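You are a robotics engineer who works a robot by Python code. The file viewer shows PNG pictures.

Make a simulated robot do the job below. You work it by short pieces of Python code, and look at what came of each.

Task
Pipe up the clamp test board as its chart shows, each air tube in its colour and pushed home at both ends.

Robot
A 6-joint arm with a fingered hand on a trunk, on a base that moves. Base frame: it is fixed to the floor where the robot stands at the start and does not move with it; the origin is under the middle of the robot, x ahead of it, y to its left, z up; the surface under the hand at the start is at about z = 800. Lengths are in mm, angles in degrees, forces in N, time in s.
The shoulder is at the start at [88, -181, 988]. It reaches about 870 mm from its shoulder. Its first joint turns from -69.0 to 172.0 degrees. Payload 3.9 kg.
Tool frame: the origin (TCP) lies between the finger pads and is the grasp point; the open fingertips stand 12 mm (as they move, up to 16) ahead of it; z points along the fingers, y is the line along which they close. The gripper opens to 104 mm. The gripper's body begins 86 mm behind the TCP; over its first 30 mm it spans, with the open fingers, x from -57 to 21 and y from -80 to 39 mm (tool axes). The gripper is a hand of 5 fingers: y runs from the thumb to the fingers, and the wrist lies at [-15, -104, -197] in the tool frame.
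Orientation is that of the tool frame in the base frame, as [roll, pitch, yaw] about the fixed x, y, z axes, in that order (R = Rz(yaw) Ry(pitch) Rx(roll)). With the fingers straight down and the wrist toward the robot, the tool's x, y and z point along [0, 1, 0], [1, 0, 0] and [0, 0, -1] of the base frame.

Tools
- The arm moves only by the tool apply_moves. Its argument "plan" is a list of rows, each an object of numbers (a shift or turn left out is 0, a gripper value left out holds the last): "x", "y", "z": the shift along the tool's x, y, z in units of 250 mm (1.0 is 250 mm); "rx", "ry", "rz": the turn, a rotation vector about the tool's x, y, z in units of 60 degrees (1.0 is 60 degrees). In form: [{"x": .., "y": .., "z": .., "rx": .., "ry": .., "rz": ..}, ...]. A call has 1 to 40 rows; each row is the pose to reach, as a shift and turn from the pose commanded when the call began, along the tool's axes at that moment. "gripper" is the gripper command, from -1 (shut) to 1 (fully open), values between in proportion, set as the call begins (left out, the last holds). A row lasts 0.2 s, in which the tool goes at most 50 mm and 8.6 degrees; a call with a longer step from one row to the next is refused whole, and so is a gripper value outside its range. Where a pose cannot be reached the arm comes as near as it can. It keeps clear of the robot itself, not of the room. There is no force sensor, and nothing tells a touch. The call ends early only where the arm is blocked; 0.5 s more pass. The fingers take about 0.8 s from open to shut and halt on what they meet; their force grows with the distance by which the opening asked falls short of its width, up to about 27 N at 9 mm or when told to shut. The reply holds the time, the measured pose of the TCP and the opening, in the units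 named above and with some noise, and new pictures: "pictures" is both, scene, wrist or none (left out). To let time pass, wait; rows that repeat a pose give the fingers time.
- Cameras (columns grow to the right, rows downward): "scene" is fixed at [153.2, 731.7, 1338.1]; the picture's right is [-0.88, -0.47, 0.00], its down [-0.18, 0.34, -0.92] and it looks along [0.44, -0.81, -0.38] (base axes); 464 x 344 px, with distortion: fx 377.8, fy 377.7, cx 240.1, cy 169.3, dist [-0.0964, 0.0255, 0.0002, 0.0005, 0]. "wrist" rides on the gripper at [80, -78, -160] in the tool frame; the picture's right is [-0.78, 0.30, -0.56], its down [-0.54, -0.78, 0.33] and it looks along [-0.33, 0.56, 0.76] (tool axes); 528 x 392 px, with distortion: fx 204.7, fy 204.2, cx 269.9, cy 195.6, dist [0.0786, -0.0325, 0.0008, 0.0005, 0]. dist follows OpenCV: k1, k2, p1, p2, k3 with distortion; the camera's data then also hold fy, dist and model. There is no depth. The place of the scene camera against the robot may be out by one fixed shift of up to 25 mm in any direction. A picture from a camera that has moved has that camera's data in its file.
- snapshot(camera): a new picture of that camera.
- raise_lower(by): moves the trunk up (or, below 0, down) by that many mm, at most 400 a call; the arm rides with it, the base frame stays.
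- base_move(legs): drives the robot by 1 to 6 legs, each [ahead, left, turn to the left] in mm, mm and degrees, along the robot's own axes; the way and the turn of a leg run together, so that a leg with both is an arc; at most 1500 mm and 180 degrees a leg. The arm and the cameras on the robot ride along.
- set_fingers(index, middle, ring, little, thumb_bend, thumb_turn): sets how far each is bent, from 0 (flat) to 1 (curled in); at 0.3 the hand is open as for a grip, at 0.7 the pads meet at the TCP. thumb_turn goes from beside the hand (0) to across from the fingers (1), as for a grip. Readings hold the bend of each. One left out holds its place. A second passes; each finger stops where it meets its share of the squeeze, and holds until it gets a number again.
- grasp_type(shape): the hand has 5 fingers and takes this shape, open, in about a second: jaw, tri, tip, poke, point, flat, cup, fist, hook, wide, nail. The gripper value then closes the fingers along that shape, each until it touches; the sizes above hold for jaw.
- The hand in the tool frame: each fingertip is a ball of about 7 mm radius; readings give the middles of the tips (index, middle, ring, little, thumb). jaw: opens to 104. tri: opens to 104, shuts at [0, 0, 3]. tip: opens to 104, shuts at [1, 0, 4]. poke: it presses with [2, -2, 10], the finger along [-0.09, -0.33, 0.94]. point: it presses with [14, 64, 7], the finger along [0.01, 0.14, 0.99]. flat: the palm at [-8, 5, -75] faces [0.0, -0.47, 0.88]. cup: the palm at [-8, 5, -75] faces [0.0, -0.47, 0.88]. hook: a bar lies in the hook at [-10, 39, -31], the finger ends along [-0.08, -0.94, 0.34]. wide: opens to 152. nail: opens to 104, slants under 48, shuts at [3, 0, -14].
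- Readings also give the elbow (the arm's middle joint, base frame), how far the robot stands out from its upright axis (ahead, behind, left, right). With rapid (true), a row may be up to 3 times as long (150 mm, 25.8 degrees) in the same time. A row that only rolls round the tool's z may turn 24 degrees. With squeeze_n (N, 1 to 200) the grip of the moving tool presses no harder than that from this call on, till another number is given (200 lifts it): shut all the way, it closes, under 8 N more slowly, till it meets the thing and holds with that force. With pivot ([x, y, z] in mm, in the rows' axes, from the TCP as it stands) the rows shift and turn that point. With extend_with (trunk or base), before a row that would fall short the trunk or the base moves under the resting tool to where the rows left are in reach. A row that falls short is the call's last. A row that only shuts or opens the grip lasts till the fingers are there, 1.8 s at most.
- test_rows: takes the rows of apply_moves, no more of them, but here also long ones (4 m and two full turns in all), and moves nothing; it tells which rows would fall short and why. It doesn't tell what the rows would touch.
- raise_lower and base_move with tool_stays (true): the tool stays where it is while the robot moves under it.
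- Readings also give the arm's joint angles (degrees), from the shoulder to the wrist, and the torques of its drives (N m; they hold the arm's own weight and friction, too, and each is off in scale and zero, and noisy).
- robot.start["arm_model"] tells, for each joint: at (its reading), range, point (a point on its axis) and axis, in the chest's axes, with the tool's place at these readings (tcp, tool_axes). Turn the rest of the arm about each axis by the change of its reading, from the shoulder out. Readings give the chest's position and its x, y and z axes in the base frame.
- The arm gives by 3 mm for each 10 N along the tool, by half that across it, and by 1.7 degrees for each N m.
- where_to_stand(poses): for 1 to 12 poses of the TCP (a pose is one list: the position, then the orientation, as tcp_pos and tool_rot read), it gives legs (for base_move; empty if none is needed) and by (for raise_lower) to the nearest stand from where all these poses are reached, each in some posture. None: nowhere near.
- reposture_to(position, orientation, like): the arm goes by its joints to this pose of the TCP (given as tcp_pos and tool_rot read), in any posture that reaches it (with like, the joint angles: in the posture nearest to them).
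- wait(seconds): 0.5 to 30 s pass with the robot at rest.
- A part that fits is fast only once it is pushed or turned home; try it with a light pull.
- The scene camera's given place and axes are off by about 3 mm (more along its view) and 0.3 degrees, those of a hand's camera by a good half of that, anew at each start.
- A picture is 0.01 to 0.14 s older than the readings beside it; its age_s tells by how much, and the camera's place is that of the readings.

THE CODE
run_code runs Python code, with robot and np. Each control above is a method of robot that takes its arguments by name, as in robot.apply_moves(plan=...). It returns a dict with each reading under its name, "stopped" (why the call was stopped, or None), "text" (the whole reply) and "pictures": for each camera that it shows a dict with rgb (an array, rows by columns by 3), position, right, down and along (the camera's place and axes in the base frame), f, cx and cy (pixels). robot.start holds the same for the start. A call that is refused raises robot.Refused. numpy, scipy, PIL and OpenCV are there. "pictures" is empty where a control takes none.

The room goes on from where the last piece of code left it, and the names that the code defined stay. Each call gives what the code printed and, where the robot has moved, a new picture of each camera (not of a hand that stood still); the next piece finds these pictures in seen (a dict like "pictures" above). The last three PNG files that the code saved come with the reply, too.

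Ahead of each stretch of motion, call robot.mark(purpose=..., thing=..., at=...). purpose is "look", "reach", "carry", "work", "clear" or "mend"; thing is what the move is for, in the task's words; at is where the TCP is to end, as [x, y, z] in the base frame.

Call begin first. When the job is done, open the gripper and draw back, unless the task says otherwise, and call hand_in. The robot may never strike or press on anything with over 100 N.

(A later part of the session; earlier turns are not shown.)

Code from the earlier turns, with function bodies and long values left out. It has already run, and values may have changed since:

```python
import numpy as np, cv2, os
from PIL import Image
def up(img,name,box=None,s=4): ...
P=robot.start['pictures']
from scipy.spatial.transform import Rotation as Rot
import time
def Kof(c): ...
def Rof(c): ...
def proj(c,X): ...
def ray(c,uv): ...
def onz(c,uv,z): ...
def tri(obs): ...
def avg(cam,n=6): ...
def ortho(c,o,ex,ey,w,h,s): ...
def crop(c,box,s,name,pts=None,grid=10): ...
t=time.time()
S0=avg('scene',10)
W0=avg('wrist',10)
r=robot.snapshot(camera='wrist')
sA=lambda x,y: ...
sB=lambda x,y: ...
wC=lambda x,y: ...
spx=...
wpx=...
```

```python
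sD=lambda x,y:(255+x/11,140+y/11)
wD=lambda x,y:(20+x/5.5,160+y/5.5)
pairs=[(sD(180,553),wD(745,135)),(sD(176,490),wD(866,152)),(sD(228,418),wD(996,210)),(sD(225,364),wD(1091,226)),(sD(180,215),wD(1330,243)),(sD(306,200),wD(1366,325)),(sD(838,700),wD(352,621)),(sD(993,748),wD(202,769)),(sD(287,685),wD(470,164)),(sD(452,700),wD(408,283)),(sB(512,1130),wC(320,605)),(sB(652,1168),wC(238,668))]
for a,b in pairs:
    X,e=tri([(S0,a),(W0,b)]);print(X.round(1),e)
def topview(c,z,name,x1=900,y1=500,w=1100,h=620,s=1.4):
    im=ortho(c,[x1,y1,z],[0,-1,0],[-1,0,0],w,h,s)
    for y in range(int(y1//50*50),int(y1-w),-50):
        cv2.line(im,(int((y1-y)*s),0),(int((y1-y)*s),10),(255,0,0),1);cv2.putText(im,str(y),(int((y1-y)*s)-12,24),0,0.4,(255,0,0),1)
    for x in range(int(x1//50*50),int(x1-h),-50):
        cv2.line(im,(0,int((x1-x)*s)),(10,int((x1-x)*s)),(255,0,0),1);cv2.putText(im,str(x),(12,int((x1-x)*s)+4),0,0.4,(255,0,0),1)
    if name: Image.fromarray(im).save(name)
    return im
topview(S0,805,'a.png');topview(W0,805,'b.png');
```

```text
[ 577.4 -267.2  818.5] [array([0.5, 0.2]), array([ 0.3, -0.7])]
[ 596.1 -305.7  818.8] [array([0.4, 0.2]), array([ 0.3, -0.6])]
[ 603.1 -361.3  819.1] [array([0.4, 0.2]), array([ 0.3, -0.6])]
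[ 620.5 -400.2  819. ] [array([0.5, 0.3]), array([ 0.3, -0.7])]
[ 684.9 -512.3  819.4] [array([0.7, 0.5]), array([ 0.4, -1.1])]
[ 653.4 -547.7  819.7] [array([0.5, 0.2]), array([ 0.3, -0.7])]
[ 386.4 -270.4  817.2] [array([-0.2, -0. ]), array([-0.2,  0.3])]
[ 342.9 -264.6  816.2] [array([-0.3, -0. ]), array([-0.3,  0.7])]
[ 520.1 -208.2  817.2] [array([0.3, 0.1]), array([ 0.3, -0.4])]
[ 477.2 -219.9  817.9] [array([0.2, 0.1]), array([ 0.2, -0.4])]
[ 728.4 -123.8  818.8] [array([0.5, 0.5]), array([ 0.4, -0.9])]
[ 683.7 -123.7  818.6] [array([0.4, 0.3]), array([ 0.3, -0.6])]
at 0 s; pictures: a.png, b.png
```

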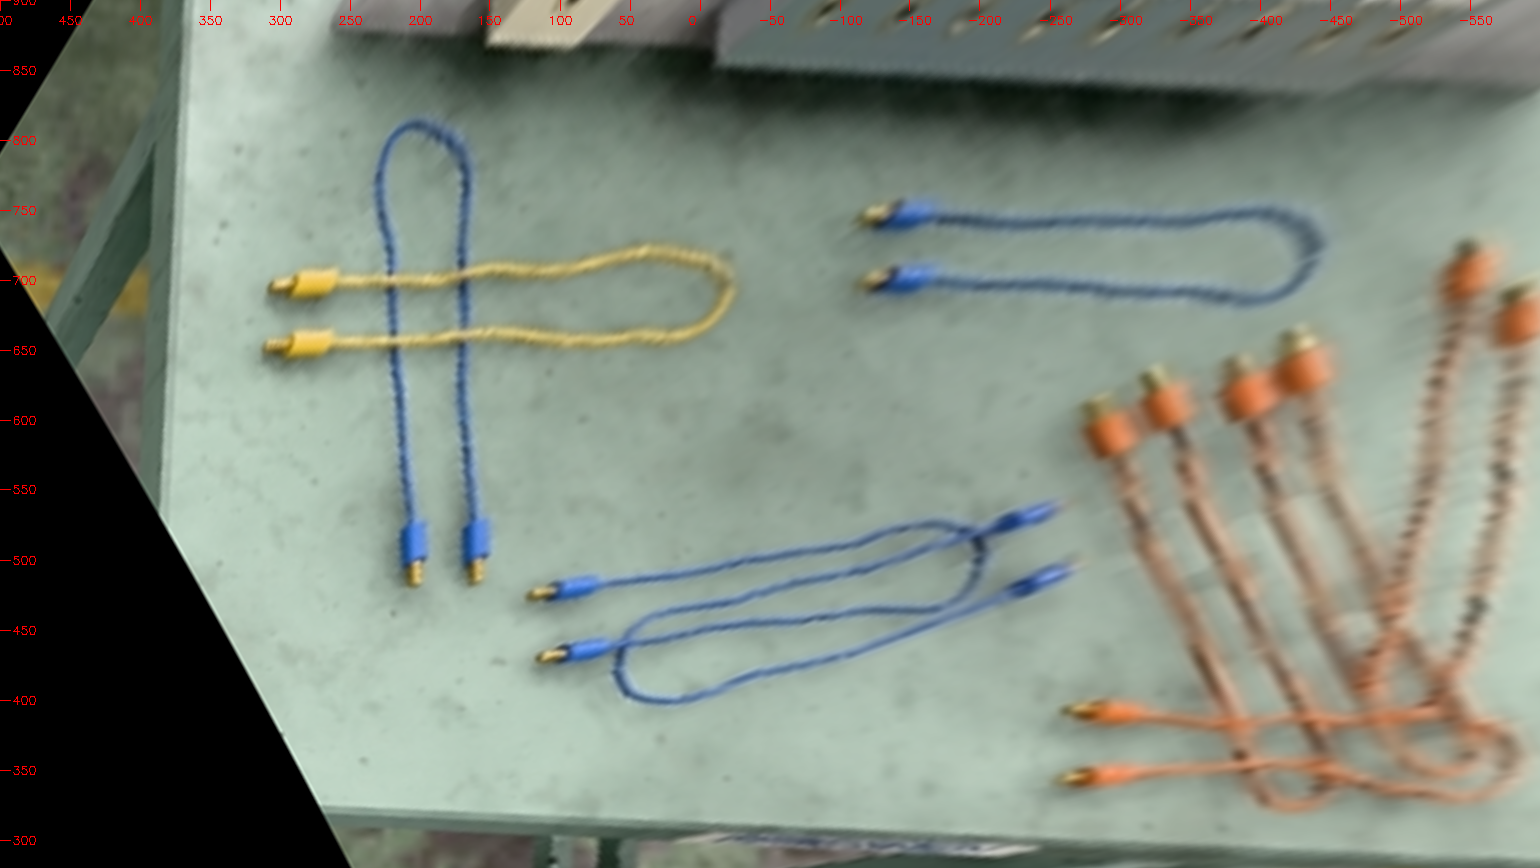

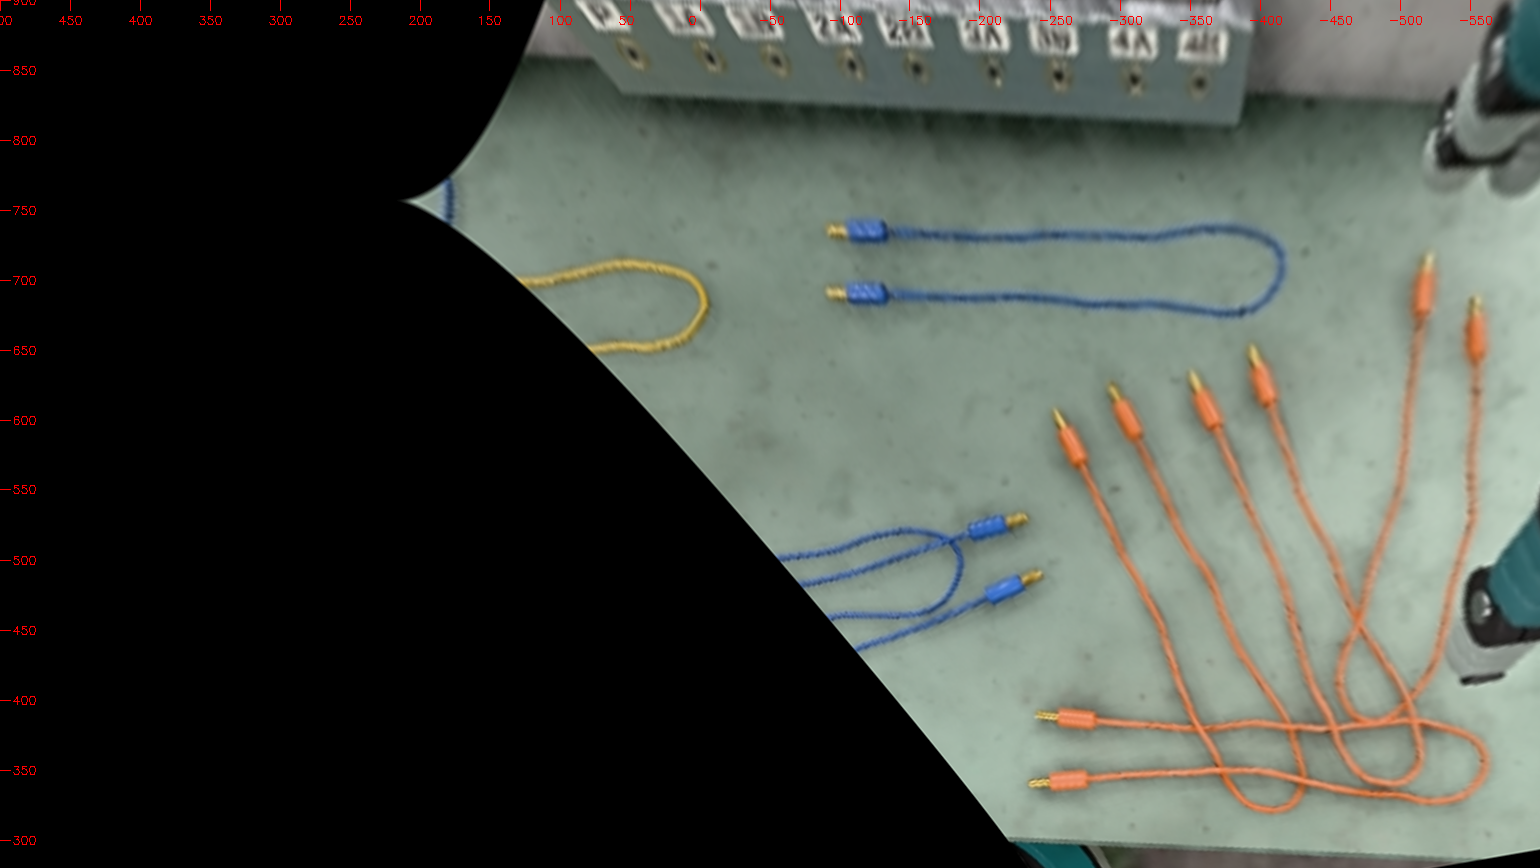

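```python
from scipy.optimize import least_squares
AM=robot.start['arm_model']
q_at=np.array(AM['at']);q_rng=np.array(AM['range']);Jp=np.array(AM['point']);Ja=np.array(AM['axis'])
Ja=np.array([a/np.linalg.norm(a) if np.linalg.norm(a)>0 else a for a in Ja])
R0t=Rot.from_matrix(np.array(AM['tool_axes']).T).as_matrix();p0t=np.array(AM['tcp'])
def rotm(a,th):
    K=np.array([[0,-a[2],a[1]],[a[2],0,-a[0]],[-a[1],a[0],0]]);return np.eye(3)+np.sin(th)*K+(1-np.cos(th))*K@K
def fk_chest(q,full=False):
    R=np.eye(3);t=np.zeros(3);pts=[];axs=[]
    for i in range(7):
        pts.append(R@Jp[i]+t);axs.append(R@Ja[i])
        if i==2: continue
        Ri=rotm(Ja[i],np.radians(q[i]-q_at[i]));t=R@(Jp[i]-Ri@Jp[i])+t;R=R@Ri
    if full: return R@p0t+t,R@R0t,np.array(pts),np.array(axs)
    return R@p0t+t,R@R0t
def chest_of(r): return np.array(r['chest position']),Rot.from_matrix(np.array(r['chest axes']).T).as_matrix()
CH0=chest_of(robot.start)
def chest_at(bx,by,hd,ch=None):
    ch=ch or CH0
    Rz=rotm(np.array([0,0,1.]),np.radians(hd));return Rz@ch[0]+[bx,by,0],Rz@ch[1]
idx=[0,1,3,4,5,6]
def ik(p,R,ch,q0,it=60,lim=True):
    pc=ch[1].T@(np.array(p)-ch[0]);Rc=ch[1].T@R;q=np.array(q0,float)
    for k in range(it):
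        a,B,pts,axs=fk_chest(q,True)
        e=np.r_[pc-a,200*Rot.from_matrix(Rc@B.T).as_rotvec()]
        if np.linalg.norm(e)<0.05:break
        J=np.array([np.r_[np.cross(axs[i],a-pts[i]),200*axs[i]] for i in idx]).T
        dq=np.linalg.solve(J.T@J+25*np.eye(6),J.T@e);m=np.abs(dq).max()
        if m>0.4:dq*=0.4/m
        q[idx]+=np.degrees(dq)
        if lim:q=np.clip(q,q_rng[:,0],q_rng[:,1])
    return q,np.linalg.norm(e)
def margin(q): return min(min(q[i]-q_rng[i,0],q_rng[i,1]-q[i]) for i in idx)
rng=np.random.default_rng(0)
def ik_all(p,R,ch,n=24):
    out=[]
    for k in range(n):
        q0=q_rng[:,0]+rng.random(7)*(q_rng[:,1]-q_rng[:,0]);q,e=ik(p,R,ch,q0)
        if e<1 and not any(np.abs(q-o).max()<3 for o in out):out.append(q)
    return out
def Rgrip(psi,th,roll=0,mir=False):
    a=np.radians(psi);d=np.array([np.cos(a),np.sin(a),0]);u=np.array([0,0,1.]);t=np.radians(th)
    x=d*np.cos(t)+u*np.sin(t);z=d*np.sin(t)-u*np.cos(t)
    if mir:x=-x
    R=np.array([x,np.cross(z,x),z]).T
    return rotm(d,np.radians(roll))@R
np.set_printoptions(suppress=True,linewidth=160,precision=2)
a,B=fk_chest(q_at);print(CH0[1]@a+CH0[0])
T={'Y':((690,280,815),90),'BA':((505,190,815),180),'BB':((455,95,815),97),'BC':((500,-214,815),-75),'BD':((705,-124,815),90),'E':((587,-285,815),25),'G':((670,-530,815),-5),'H':((365,-268,815),90),
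'AIR':((797,140,865),-3),'P':((792,4,865),-3),'4B':((773,-352,865),-3),'C1':((800,172,984),-3),'C4':((765,-482,984),-3)}
for k,(p,psi) in T.items():
    print(k)
    for q in ik_all(p,Rgrip(psi,30),CH0):
        pts=fk_chest(q,True)[2]
        print('   ',q.round(0),'elbow',(CH0[1]@pts[3]+CH0[0]).round(0))
```

```text
[ 457.1  -399.83 1131.66]
Y
BA
BB
BC
BD
    [ 66.  -0.   0.  89.  23. -96.  22.] elbow [ 356. -179.  791.]
    [  67.   15.    0.   76. -142.   87. -166.] elbow [ 351. -266.  802.]
E
    [  48.   -0.    0.  119.  -23. -107.   60.] elbow [ 284. -180.  719.]
G
    [ 65.  25.   0.  75. -15. -91.  86.] elbow [ 329. -323.  806.]
    [-32. 145.   0.  66. -79.  40. -53.] elbow [ 315. -371. 1142.]
    [-29. 143.   0.  91.  71. -42. 162.] elbow [ 302. -381. 1147.]
H
AIR
P
4B
    [ 83.   1.   0.  52. -37. -89.  93.] elbow [ 403. -189.  880.]
C1
C4
    [105.  14.   0.  31. -31. -83.  84.] elbow [ 412. -259. 1002.]
    [ 103.   25.    0.   45.  157.   91. -109.] elbow [ 392. -319.  993.]
at 0 s; pictures: none, as the robot has not moved
```

```python
def brot(a,th):
    K=np.array([[0,-a[2],a[1]],[a[2],0,-a[0]],[-a[1],a[0],0]])
    return np.eye(3)+np.sin(th)[:,None,None]*K+(1-np.cos(th))[:,None,None]*(K@K)
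def bfk(Q):
    n=len(Q);R=np.tile(np.eye(3),(n,1,1));t=np.zeros((n,3));pts=[];axs=[]
    for i in idx:
        pts.append(R@Jp[i]+t);axs.append(R@Ja[i])
        Ri=brot(Ja[i],np.radians(Q[:,i]-q_at[i]));t=np.einsum('nij,nj->ni',R,Jp[i]-Ri@Jp[i])+t;R=R@Ri
    return R@p0t+t,R@R0t,np.stack(pts,1),np.stack(axs,1)
def bik(pc,Rc,Q,it=40):
    Q=Q.copy()
    for k in range(it):
        a,B,pts,axs=bfk(Q)
        e=np.c_[pc-a,200*Rot.from_matrix(Rc@B.transpose(0,2,1)).as_rotvec()]
        J=np.concatenate([np.cross(axs,a[:,None]-pts),200*axs],2).transpose(0,2,1)
        dq=np.linalg.solve(J.transpose(0,2,1)@J+(400 if k<it//2 else 10)*np.eye(6),np.einsum('nji,nj->ni',J,e)[...,None])[...,0]
        m=np.abs(dq).max(1,keepdims=True);dq*=np.minimum(1,0.5/np.maximum(m,1e-9))
        Q[:,idx]+=np.degrees(dq)
    Q=(Q+180)%360-180
    sv=np.linalg.svd(J,compute_uv=False)[:,-1]
    return Q,np.linalg.norm(e,axis=1),pts,sv
def solve_many(items,ns=24):
    # items: list of (p,R,ch) -> list of solution lists
    pc=np.array([ch[1].T@(np.array(p)-ch[0]) for p,R,ch in items]);Rc=np.array([ch[1].T@R for p,R,ch in items])
    n=len(items);Q0=q_rng[:,0]+rng.random((n*ns,7))*(q_rng[:,1]-q_rng[:,0])
    Q,e,pts,sv=bik(np.repeat(pc,ns,0),np.repeat(Rc,ns,0),Q0)
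    mg=np.minimum(Q-q_rng[:,0],q_rng[:,1]-Q)[:,idx].min(1)
    out=[]
    for i in range(n):
        o=[];ch=items[i][2]
        for j in range(i*ns,(i+1)*ns):
            if e[j]<1 and mg[j]>0 and not any(np.abs(Q[j]-s['q']).max()<3 for s in o):
                o.append(dict(q=Q[j],mg=mg[j],sv=sv[j],pts=pts[j]@ch[1].T+ch[0]))
        out.append(o)
    return out
t=time.time()
for hd in [45,90]:
  for by in [0]:
    ch=chest_at(0,by,hd);print('== heading',hd,'by',by)
    sol=solve_many([(p,Rgrip(psi,30),ch) for k,(p,psi) in T.items()],40)
    for k,s in zip(T,sol):
        print(k)
        for o in s: print('    ',o['q'].round(0),'mg %.0f sv %.0f'%(o['mg'],o['sv']),'elbow',o['pts'][2].round(0))
print(time.time()-t)
```

```text
== heading 45 by 0
Y
     [ 57.  10.   0. 100.   2. -95.  53.] mg 20 sv 93 elbow [396.  59. 758.]
     [  58.   31.    0.   95. -157.   89. -126.] mg 7 sv 93 elbow [459. -42. 792.]
BA
     [ 51.  40.   0.  89. -93. 105. 165.] mg 7 sv 81 elbow [ 459. -100.  795.]
     [-19. 129.   0. 103.   6.  45. 110.] mg 18 sv 69 elbow [ 478. -144. 1137.]
     [  48.   43.    0.  114.   95. -103.    8.] mg 12 sv 67 elbow [ 457. -117.  795.]
BB
BC
BD
E
G
H
AIR
     [  85.   10.    0.   46.  -46. -111.  121.] mg 4 sv 67 elbow [451. 117. 891.]
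P
     [-25. 146.   0.  68. -75.  75. -28.] mg 1 sv 78 elbow [ 471.  -50. 1168.]
4B
C1
     [ 110.    7.    0.   18.  -49. -109.  124.] mg 6 sv 24 elbow [ 450.  140. 1030.]
C4
== heading 90 by 0
Y
BA
BB
BC
BD
E
G
     [120. 137.   0.  15. -21. -51.  61.] mg 10 sv 14 elbow [ 408. -153.  965.]
H
AIR
P
4B
     [ 158.  115.    0.   67.  134.   72. -143.] mg 12 sv 35 elbow [481. -23. 899.]
     [152. 109.   0.  46. -56. -65.  58.] mg 18 sv 41 elbow [494.  -9. 932.]
C1
C4
0.6083993911743164
at 0 s; pictures: none, as the robot has not moved
```

```python
def chest_h(h):
    f=min(1,h/200.);pit=17.6*(1-f)
    return np.array([53*(1-f),-3.4,999+h]),rotm(np.array([0,1.,0]),np.radians(pit))
def good(o): return o['mg']>8 and o['sv']>35 and o['pts'][2][2]>930
bys=list(range(-600,501,100));hds=[-15,0,15,30,45,60,75]
for h in [200,300]:
  print('#### h',h)
  res={}
  for k,(p,psi) in T.items():
    items=[(p,Rgrip(psi,30),chest_at(0,by,hd,chest_h(h))) for hd in hds for by in bys]
    sol=solve_many(items,14)
    rows=[]
    for i,hd in enumerate(hds):
        s=''
        for j,by in enumerate(bys):
            os_=[o for o in sol[i*len(bys)+j] if good(o)]
            dn=[o for o in os_ if o['q'][1]<90]
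            a=any(o['q'][5]<0 for o in dn);b=any(o['q'][5]>0 for o in dn)
            s+= '#' if a and b else 'n' if a else 'p' if b else 'u' if os_ else '.'
        rows.append(s)
    res[k]=rows
  ks=list(T)
  for grp in [ks[:8],ks[8:]]:
    print('    ',' '.join('%-12s'%k for k in grp))
    for i,hd in enumerate(hds): print('%4d'%hd,' '.join(res[k][i] for k in grp))
print(bys)
```

```text
#### h 200
     Y            BA           BB           BC           BD           E            G            H           
 -15 ............ ............ ...........# ............ ............ ........n#.. ....pp...... .......###..
   0 .........nn# ........p... ..........n# .........n.. .....nnn.... ........##.. ..p##nn..... .....p......
  15 ........#nnn ......np.... ........p... ............ ....nnnnn... .......##n.. .p#p.nn..... ....p.......
  30 ......nnppnn .....n#pp##n .......p.... .........p.. ..nnppnn#... ............ ##..n##..... ............
  45 .....nnp#n.. .....####... ............ ............ .nnp#n...... p........... n..#........ ............
  60 .....np#.... ....###..... ............ ............ .n##........ #..n........ ............ ............
  75 ....n##..... ...n##...... .n.......... ............ n##......... .........u.. p........... ............
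     AIR          P            4B           C1           C4          
 -15 ............ ............ ............ ............ ............
   0 ............ ............ ............ ............ ...p#p......
  15 ..........p. ........pp.. ....##n..... .........p#n ..##nnn.....
  30 ........#nnn .......#nnn. ...#nnnn.... ........##nn .nnnnnn.....
  45 .......#nnnp ......#nn#.. ..#nnn...... .......nnnn. n.uu........
  60 ......pnn... .....nn#.... .nnn........ ......n.u... .u..........
  75 ......nu.... ....nn...... ............ ............ u...........
#### h 300
     Y            BA           BB           BC           BD           E            G            H           
 -15 ............ ............ ........p### ............ ............ .....pnnn... ............ ....pn###...
   0 ............ ............ ........n### ........p... ............ ....pnnnnn.. ...##p...... .....n###...
  15 ........nn## ........n... .......nnnp# ............ ....nn#n.... ...p#nnn#n.. .p##nn...... ....#n......
  30 .......##nn# ......n####. .......#n... .........p.. ...#nnn#.... ..p#nnnnn... .##nnnn..... ...nn.......
  45 ......n##n.. .....n#####. ..p..nnn.... ........#p.. ..n##npp.... p##nnn...... #nnn#p#..... ...n........
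  60 .....nn#n... .....####... ..nnnnn..... ......#..... .n##n....... ##nnn....... nnp......... ..nn........
  75 .....n#n.... ....###..... .nnnnn...... ....p....... .##n........ nnn......... .p.......... nnn.........
     AIR          P            4B           C1           C4          
 -15 ............ ............ ............ ............ ............
   0 ............ ............ ............ ............ ............
  15 ............ ............ ............ ..........pp ..p#nn......
  30 ............ ........p... ....#nn..... ........p#nn .##nnnn.....
  45 ........nnnn .......nnnn. ...nnnn..... .......pnnn# #nnnp.......
  60 .......nnn#. ......nn#p.. ..nn#p...... .......nn... n.p.........
  75 .......np... .....n#..... .nnp........ ......np.... ............
[-600, -500, -400, -300, -200, -100, 0, 100, 200, 300, 400, 500]
at 0 s; pictures: none, as the robot has not moved
```

```python
an=np.linspace(0,2*np.pi,60)
pts=[]
for z in [250,350]:
    pts+=list(proj(S0,np.c_[284*np.cos(an),284*np.sin(an),z+0*an]))
crop(S0,(264,0,464,344),3.4,'a.png',pts,20)
crop(S0,(0,200,464,344),3.2,'b.png',None,20)
crop(S0,(280,0,464,130),7,'c.png',[proj(S0,np.array(robot.start['tcp_pos'])+Rot.from_euler('xyz',robot.start['tool_rot'],degrees=True).as_matrix()@np.array(f))[0] for f in robot.start['fingertips']],20)
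print(robot.where_to_stand(poses=[[690,280,815]+list(Rot.from_matrix(Rgrip(90,30)).as_euler('xyz',degrees=True)),[792,4,865]+list(Rot.from_matrix(Rgrip(-3,30)).as_euler('xyz',degrees=True))]))
```

```text
{'stopped': None, 'text': 'legs: [[75.0, 75.0, 0.0], [0.0, 0.0, 30.0]]\nby: 100.0', 'legs': [[75.0, 75.0, 0.0], [0.0, 0.0, 30.0]], 'by': 100.0, 'pictures': {}}
at 0 s; pictures: scene, wrist, a.png, b.png, c.png
```

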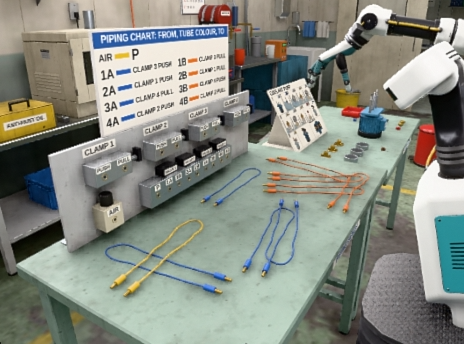

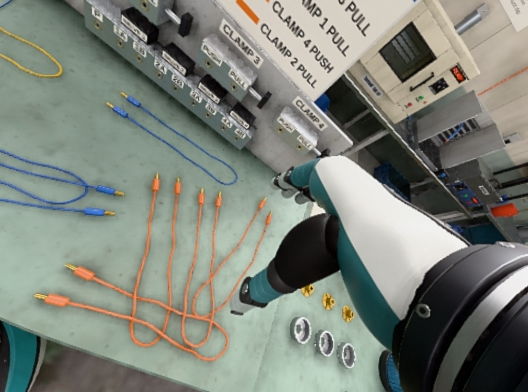

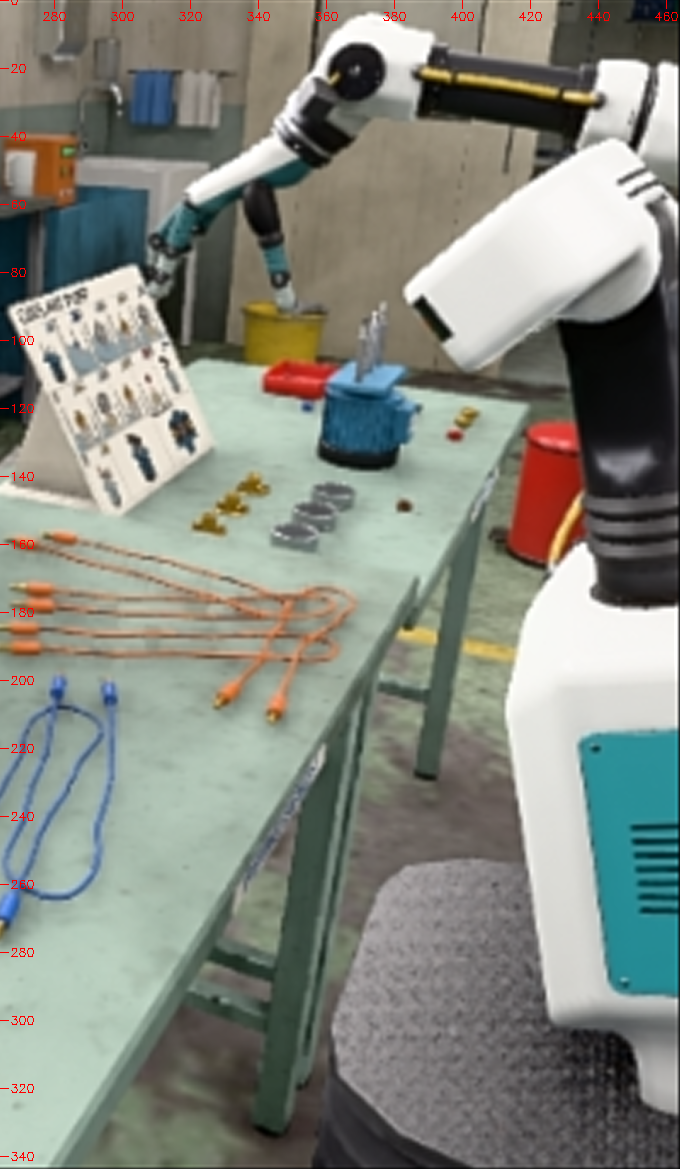

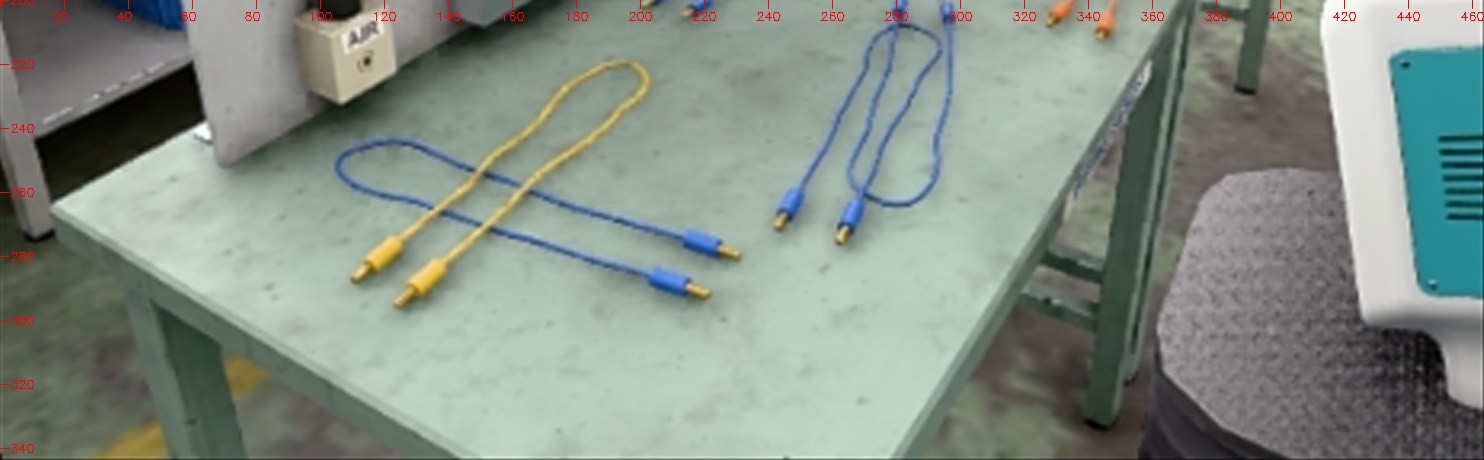

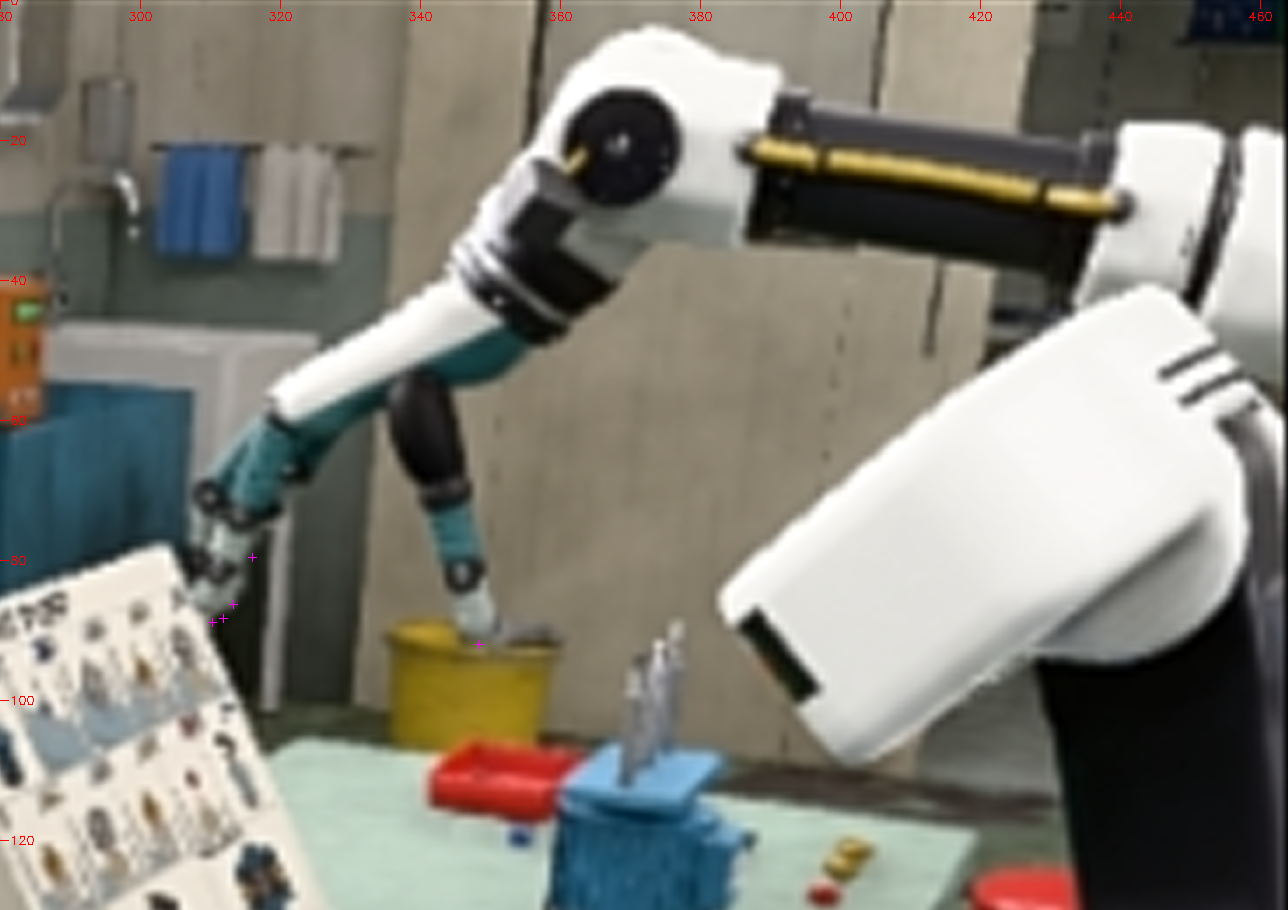

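```python
px=[(418,254),(400,253),(385,255),(376,265),(366,285),(361,305),(365,318),(380,332),(400,343)]
for z in [450,500,550,600,650]:
    print(z,onz(S0,px,z)[:,:2].round(0).tolist())
print('right leg foot',onz(S0,[(344,333)],0))
print('table corners',onz(S0,[(16,264),(386,170),(280,343),(160,343)],808))
crop(S0,(340,180,464,344),6,'a.png',None,20)
```

```text
450 [[111.0, -710.0], [179.0, -684.0], [232.0, -641.0], [253.0, -557.0], [263.0, -420.0], [257.0, -309.0], [232.0, -255.0], [178.0, -216.0], [117.0, -198.0]]
500 [[114.0, -629.0], [177.0, -604.0], [228.0, -564.0], [247.0, -484.0], [257.0, -355.0], [251.0, -250.0], [228.0, -199.0], [177.0, -162.0], [119.0, -146.0]]
550 [[116.0, -548.0], [176.0, -524.0], [223.0, -487.0], [241.0, -412.0], [251.0, -290.0], [245.0, -192.0], [223.0, -144.0], [175.0, -109.0], [121.0, -93.0]]
600 [[118.0, -466.0], [174.0, -445.0], [219.0, -410.0], [236.0, -339.0], [245.0, -225.0], [239.0, -133.0], [219.0, -88.0], [174.0, -56.0], [123.0, -41.0]]
650 [[121.0, -385.0], [173.0, -365.0], [214.0, -332.0], [230.0, -267.0], [238.0, -161.0], [234.0, -74.0], [214.0, -32.0], [173.0, -2.0], [125.0, 11.0]]
right leg foot [[ 338.96 -615.09    0.  ]]
table corners [[ 948.35  363.45  808.  ]
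 [ 282.43 -647.45  808.  ]
 [ 321.16  272.71  808.  ]
 [ 506.21  373.96  808.  ]]
at 0 s; pictures: a.png
```

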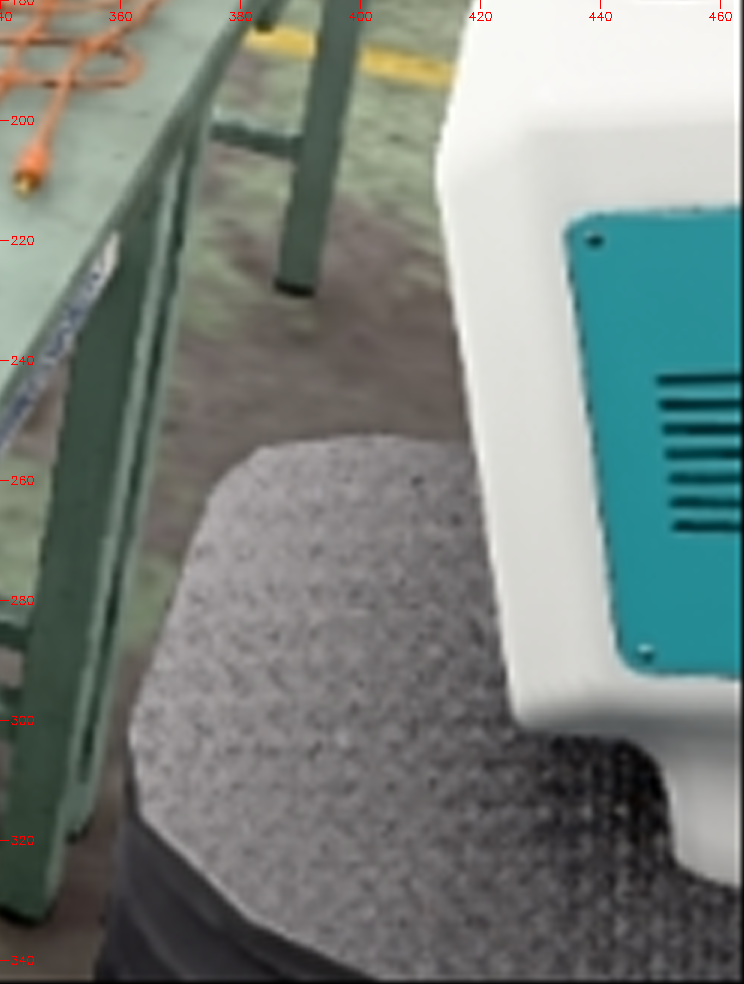

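```python
robot.mark(purpose='reach',thing='yellow air tube',at=[660,250,900])
r=robot.raise_lower(by=270)
print(r['text'])
```

```text
time_s: 3.9
tcp_pos: [357.9, -405.1, 1494.7]
tool_rot: [167.1, -0.2, 90.1]
opening: 103.8
shape: jaw
bend: [0.3, 0.3, 0.3, 0.3, 0.3, 0.97]
fingertips: [[6.5, 57.6, 2.7], [-11.4, 58.4, 3.7], [-27.6, 59.3, 0.0], [-42.3, 56.3, -19.3], [0.4, -59.3, 2.1]]
joint angles: [25.0, 147.2, 0.0, 98.2, 144.7, -57.5, 5.2]
joint torques: [2.59, 8.25, 0.29, -5.92, -0.81, 0.81, -0.05]
elbow: [-75.8, -361.4, 1546.0]
trunk travel left (down, up): [-384.0, 73.0]
robot x, y, heading: [-1.8, -0.3, -0.1]
stands out: [430.0, 284.0, 284.0, 467.0]
chest position: [-26.2, -5.6, 1280.4]
chest axes: [[0.9999, 0.0001, -0.0149], [0.0, 1.0, 0.0035], [0.0149, -0.0035, 0.9999]]
the hand was carried 100.0 mm aside
at 4 s; pictures: scene, wrist
```

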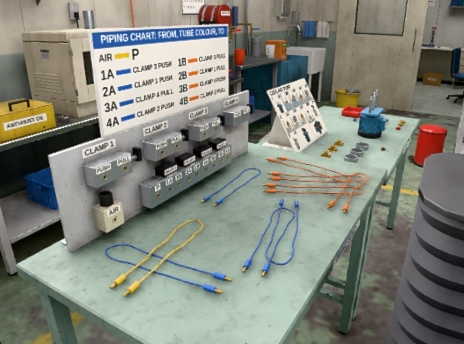

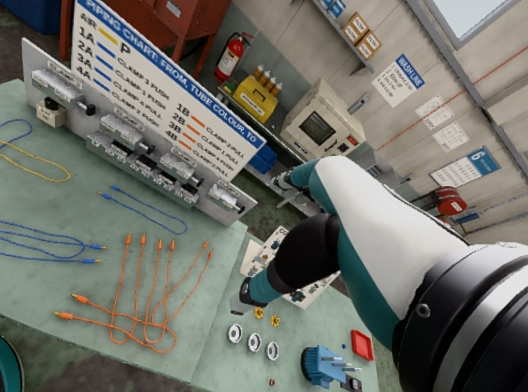

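```python
W1=avg('wrist',8);S1=avg('scene',6)
CH1=chest_of(r);CH1=(CH1[0]-[-1.8,-0.3,0],CH1[1])
def grid(T,ch,bys,hds,bx=0,th=30,mir=False):
  res={}
  for k,(p,psi) in T.items():
    items=[(p,Rgrip(psi,th,0,mir),chest_at(bx,by,hd,ch)) for hd in hds for by in bys]
    sol=solve_many(items,14)
    rows=[]
    for i,hd in enumerate(hds):
        s=''
        for j,by in enumerate(bys):
            os_=[o for o in sol[i*len(bys)+j] if good(o)]
            dn=[o for o in os_ if o['q'][1]<90]
            a=any(o['q'][5]<0 for o in dn);b=any(o['q'][5]>0 for o in dn)
            s+= '#' if a and b else 'n' if a else 'p' if b else 'u' if os_ else '.'
        rows.append(s)
    res[k]=rows
  ks=list(T);n=max(1,150//(len(bys)+1))
  for g in range(0,len(ks),n):
    grp=ks[g:g+n]
    print('    ',' '.join(('%%-%ds'%len(bys))%k for k in grp))
    for i,hd in enumerate(hds): print('%4d'%hd,' '.join(res[k][i] for k in grp))
bys=list(range(-500,401,50));hds=[15,25,35,45,55,65,75]
print(bys)
grid(T,CH1,bys,hds,bx=10)
```

```text
[-500, -450, -400, -350, -300, -250, -200, -150, -100, -50, 0, 50, 100, 150, 200, 250, 300, 350, 400]
     Y                   BA                  BB                  BC                  BD                  E                   G                  
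  15 .............nnnnnn ..............n.... ............nnnnn#p ................... ......nnnn##n...... ....pp#nnnnnnn#nn.. .####nnnnn.........
  25 ............n#nnnnn ...........n#####pp ..........np##nn... ................... ....nnnnnnn##n..... ..pp##nnnnnnnn#n... ####nnnnnnn........
  35 ...........nn####nn ..........######### .........nn##nn.... ...............ppp. ...n####nnnn##..... pp###nnnnnnn....... ##nnnnnnnn#n.......
  45 .........nnn####nn. .........########## ..p.....nnnnn...... .............ppp... ..nn####nn.pp...... ####nnnnnn......... nnnnnn#ppp#n.......
  55 .........nn####n... .......n########p.. .p..nnnnnnnn....... ...........p....... .nn###nn........... ###nnnnn........... nnn.pp.............
  65 ........nnn##nn.... .......#n####p..... .nnnnnnnnnn........ ................... nn###nn............ #nnnnn..........u.. .pp................
  75 .......nn###n...... ......#####p....... nnnnnnnnnn......... .......p........... n###n.............. nnnnp..........u... p..................
     H                   AIR                 P                   4B                  C1                  C4                 
  15 .....p##nn......... ................... ................... ................... ................... ...####nnn.........
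  25 .....nnn........... ................... ................... ......p#nnn........ ................### .####nnnnnn........
  35 .....nn............ ................nnn ............p#nnnn. ....p#nnnnnn....... ..............##nnn ###nnnnnnn#........
  45 ...nnn............. ..............nnnnn ...........nnnnnnnn ...#nnnnnnn##...... .............##nnnn nnnnnnp............
  55 ..nnn..........u... .............nnnnn# .........pnnnnn##p. ..nnnnnn#p......... ............#nnnnp. ..up...............
  65 .nnn............... ............nnn##.. .........nnnn#..... .nnnn#p............ ...........nn.u.... up.................
  75 nnn................ ...........nnpp.... ........nn#p....... nnnp............... ..........n.u...... ...................
at 4 s; pictures: none, as the robot has not moved
```

```python
crop(S1,(360,130,464,344),5,'a.png',None,20)
for uv in [(420,195),(408,250),(395,300),(383,340)]:
    d=ray(S1,uv)[0];c=S1['position'];t=-(c[:2]@d[:2])/(d[:2]@d[:2]);X=c+t*d;print(X.round(0),np.hypot(*X[:2]))
crop(W1,(20,50,270,260),6,'b.png')
```

```text
[ 152.   -0. 1018.] 151.60250350227398
[152.  -0. 891.] 152.3565800532296
[156.   1. 757.] 156.11648269057557
[162.   2. 633.] 162.11833355875555
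at 4 s; pictures: a.png, b.png
```

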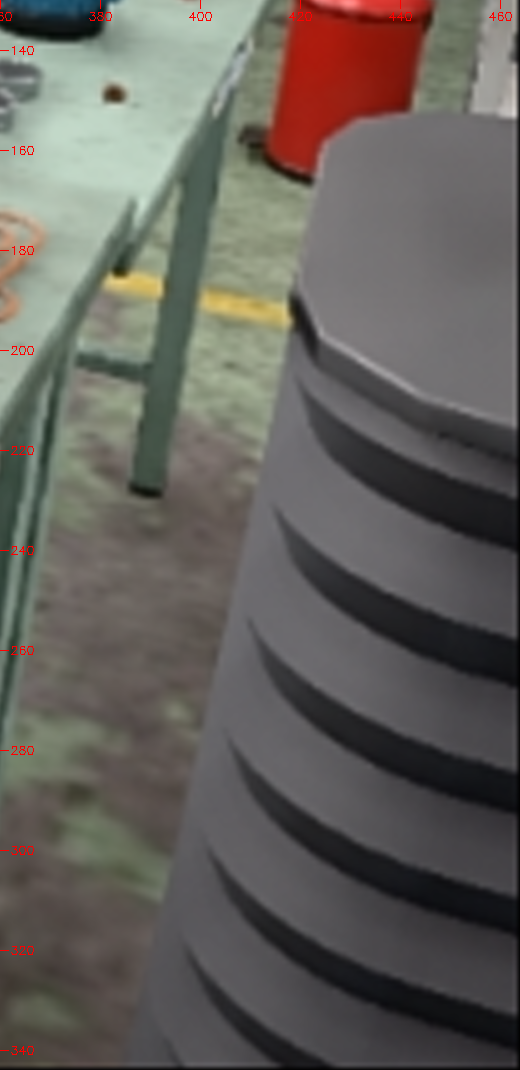

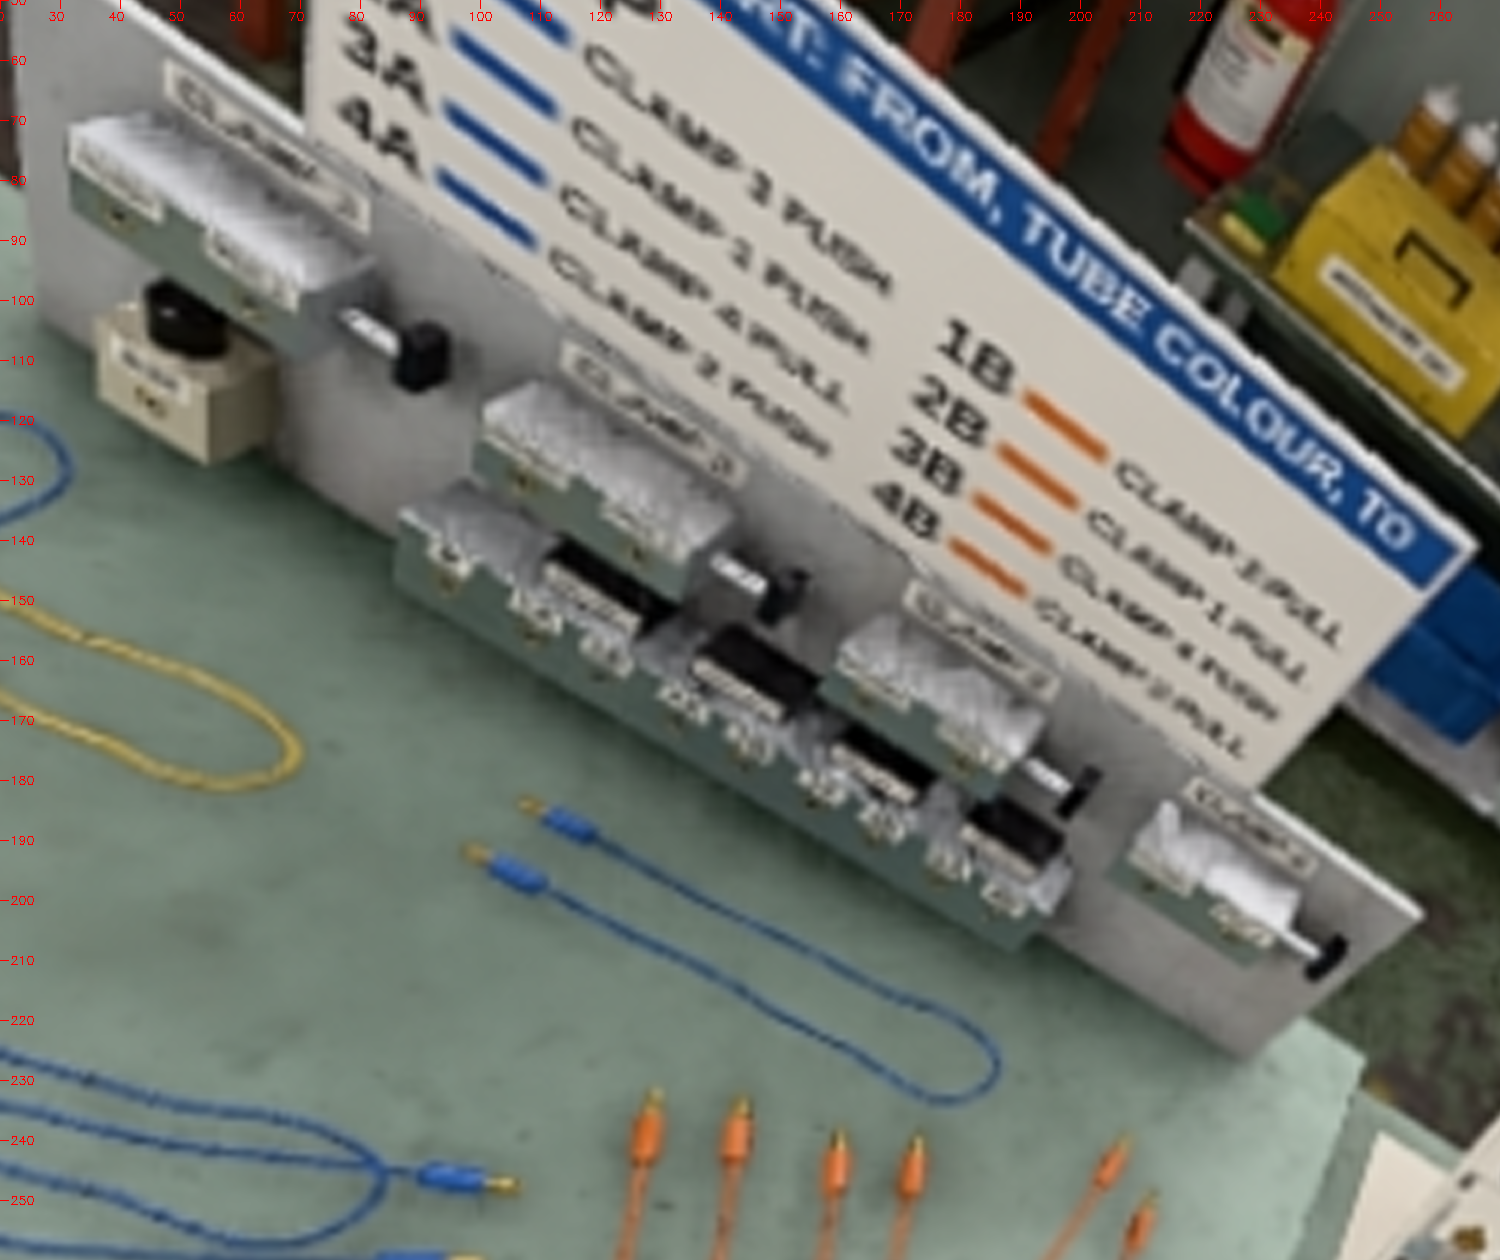

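```python
LAST=dict(r)
def upd(r):
    global LAST
    if 'tcp_pos' in r: LAST=dict(r)
    return r
def leg_to(x,y,hd,cur=None):
    cx,cy,ch=cur if cur is not None else LAST['robot x, y, heading']
    a=np.radians(ch);d=np.array([[np.cos(a),np.sin(a)],[-np.sin(a),np.cos(a)]])@np.array([x-cx,y-cy])
    th=np.radians(hd-ch)
    if abs(th)>1e-3:
        V=np.array([[np.sin(th)/th,-(1-np.cos(th))/th],[(1-np.cos(th))/th,np.sin(th)/th]]);d=np.linalg.solve(V,d)
    return [float(d[0]),float(d[1]),float(hd-ch)]
def brief(r):
    print('t',r.get('time_s'),'tcp',r.get('tcp_pos'),'rot',r.get('tool_rot'),'open',r.get('opening'),'stopped',r.get('stopped'))
    print('  q',r.get('joint angles'),'base',r.get('robot x, y, heading'),'trunk',r.get('trunk travel left (down, up)'))
    print('  bend',r.get('bend'),'tips',r.get('fingertips'))
    ex=[l for l in r['text'].split('\n') if l.split(':')[0] not in r]
    if ex: print('  ',ex)
print(leg_to(25,250,45))
r=upd(robot.base_move(legs=[leg_to(25,250,45)]));brief(r)
r=upd(robot.grasp_type(shape='tip'));brief(r)
```

```text
[123.51689992801764, 226.9090262577936, 45.1]
t 7.0 tcp [566.4, 215.7, 1495.1] rot [167.1, -0.3, 135.1] open 103.7 stopped None
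  q [24.9, 147.4, 0.0, 97.8, 145.0, -57.7, 4.9] base [29.9, 249.7, 45.1] trunk [-384.0, 73.0]
  bend [0.3, 0.3, 0.3, 0.3, 0.3, 0.97] tips [[6.5, 57.6, 2.7], [-11.4, 58.4, 3.7], [-27.6, 59.3, 0.0], [-42.3, 56.3, -19.3], [0.4, -59.3, 2.1]]
t 7.9 tcp [565.9, 215.9, 1495.4] rot [167.1, -0.2, 134.9] open 103.2 stopped None
  q [24.9, 147.5, 0.0, 97.8, 145.1, -57.6, 4.9] base [30.0, 249.6, 45.1] trunk [-384.0, 73.0]
  bend [0.31, 0.92, 0.93, 0.93, 0.3, 0.97] tips [[0.8, 57.2, 3.2], [-8.9, -2.8, -45.2], [-25.6, -7.6, -53.2], [-36.9, -9.0, -56.9], [0.4, -59.3, 2.1]]
at 8 s; pictures: scene, wrist
```

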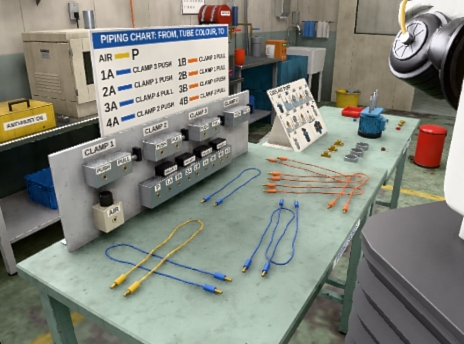

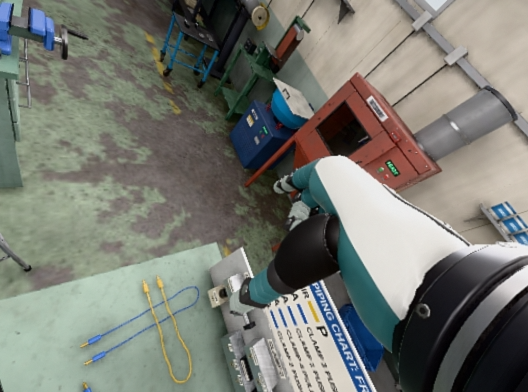

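```python
W2=avg('wrist',8)
crop(W2,(60,240,280,392),6.5,'a.png')
ch=chest_of(LAST)
q0=np.array(LAST['joint angles'])
for p in [(665,245,915),(600,260,1050),(540,280,1150)]:
  sol=solve_many([(p,Rgrip(90,30),ch)],40)[0]
  for o in sol:
    print(p,o['q'].round(0),o['mg'].round(),o['sv'].round(),o['pts'][2].round(0))
    if o['q'][5]<0 and o['q'][1]<90:
        Q=np.linspace(q0,o['q'],9);a,B,pts,axs=bfk(Q)
        print((a@ch[1].T+ch[0]).round(0).tolist())
```

```text
(665, 245, 915) [-18.  60.   0. 109.  26. -42.  87.] 35.0 45.0 [ 346.  -93. 1112.]
[[562.0, 217.0, 1498.0], [625.0, 214.0, 1435.0], [676.0, 215.0, 1363.0], [712.0, 220.0, 1284.0], [733.0, 226.0, 1201.0], [738.0, 233.0, 1120.0], [726.0, 239.0, 1043.0], [701.0, 243.0, 974.0], [665.0, 245.0, 915.0]]
(665, 245, 915) [ -16.   75.    0.   93. -126.   30. -108.] 38.0 34.0 [ 393.  -96. 1192.]
at 8 s; pictures: a.png
```

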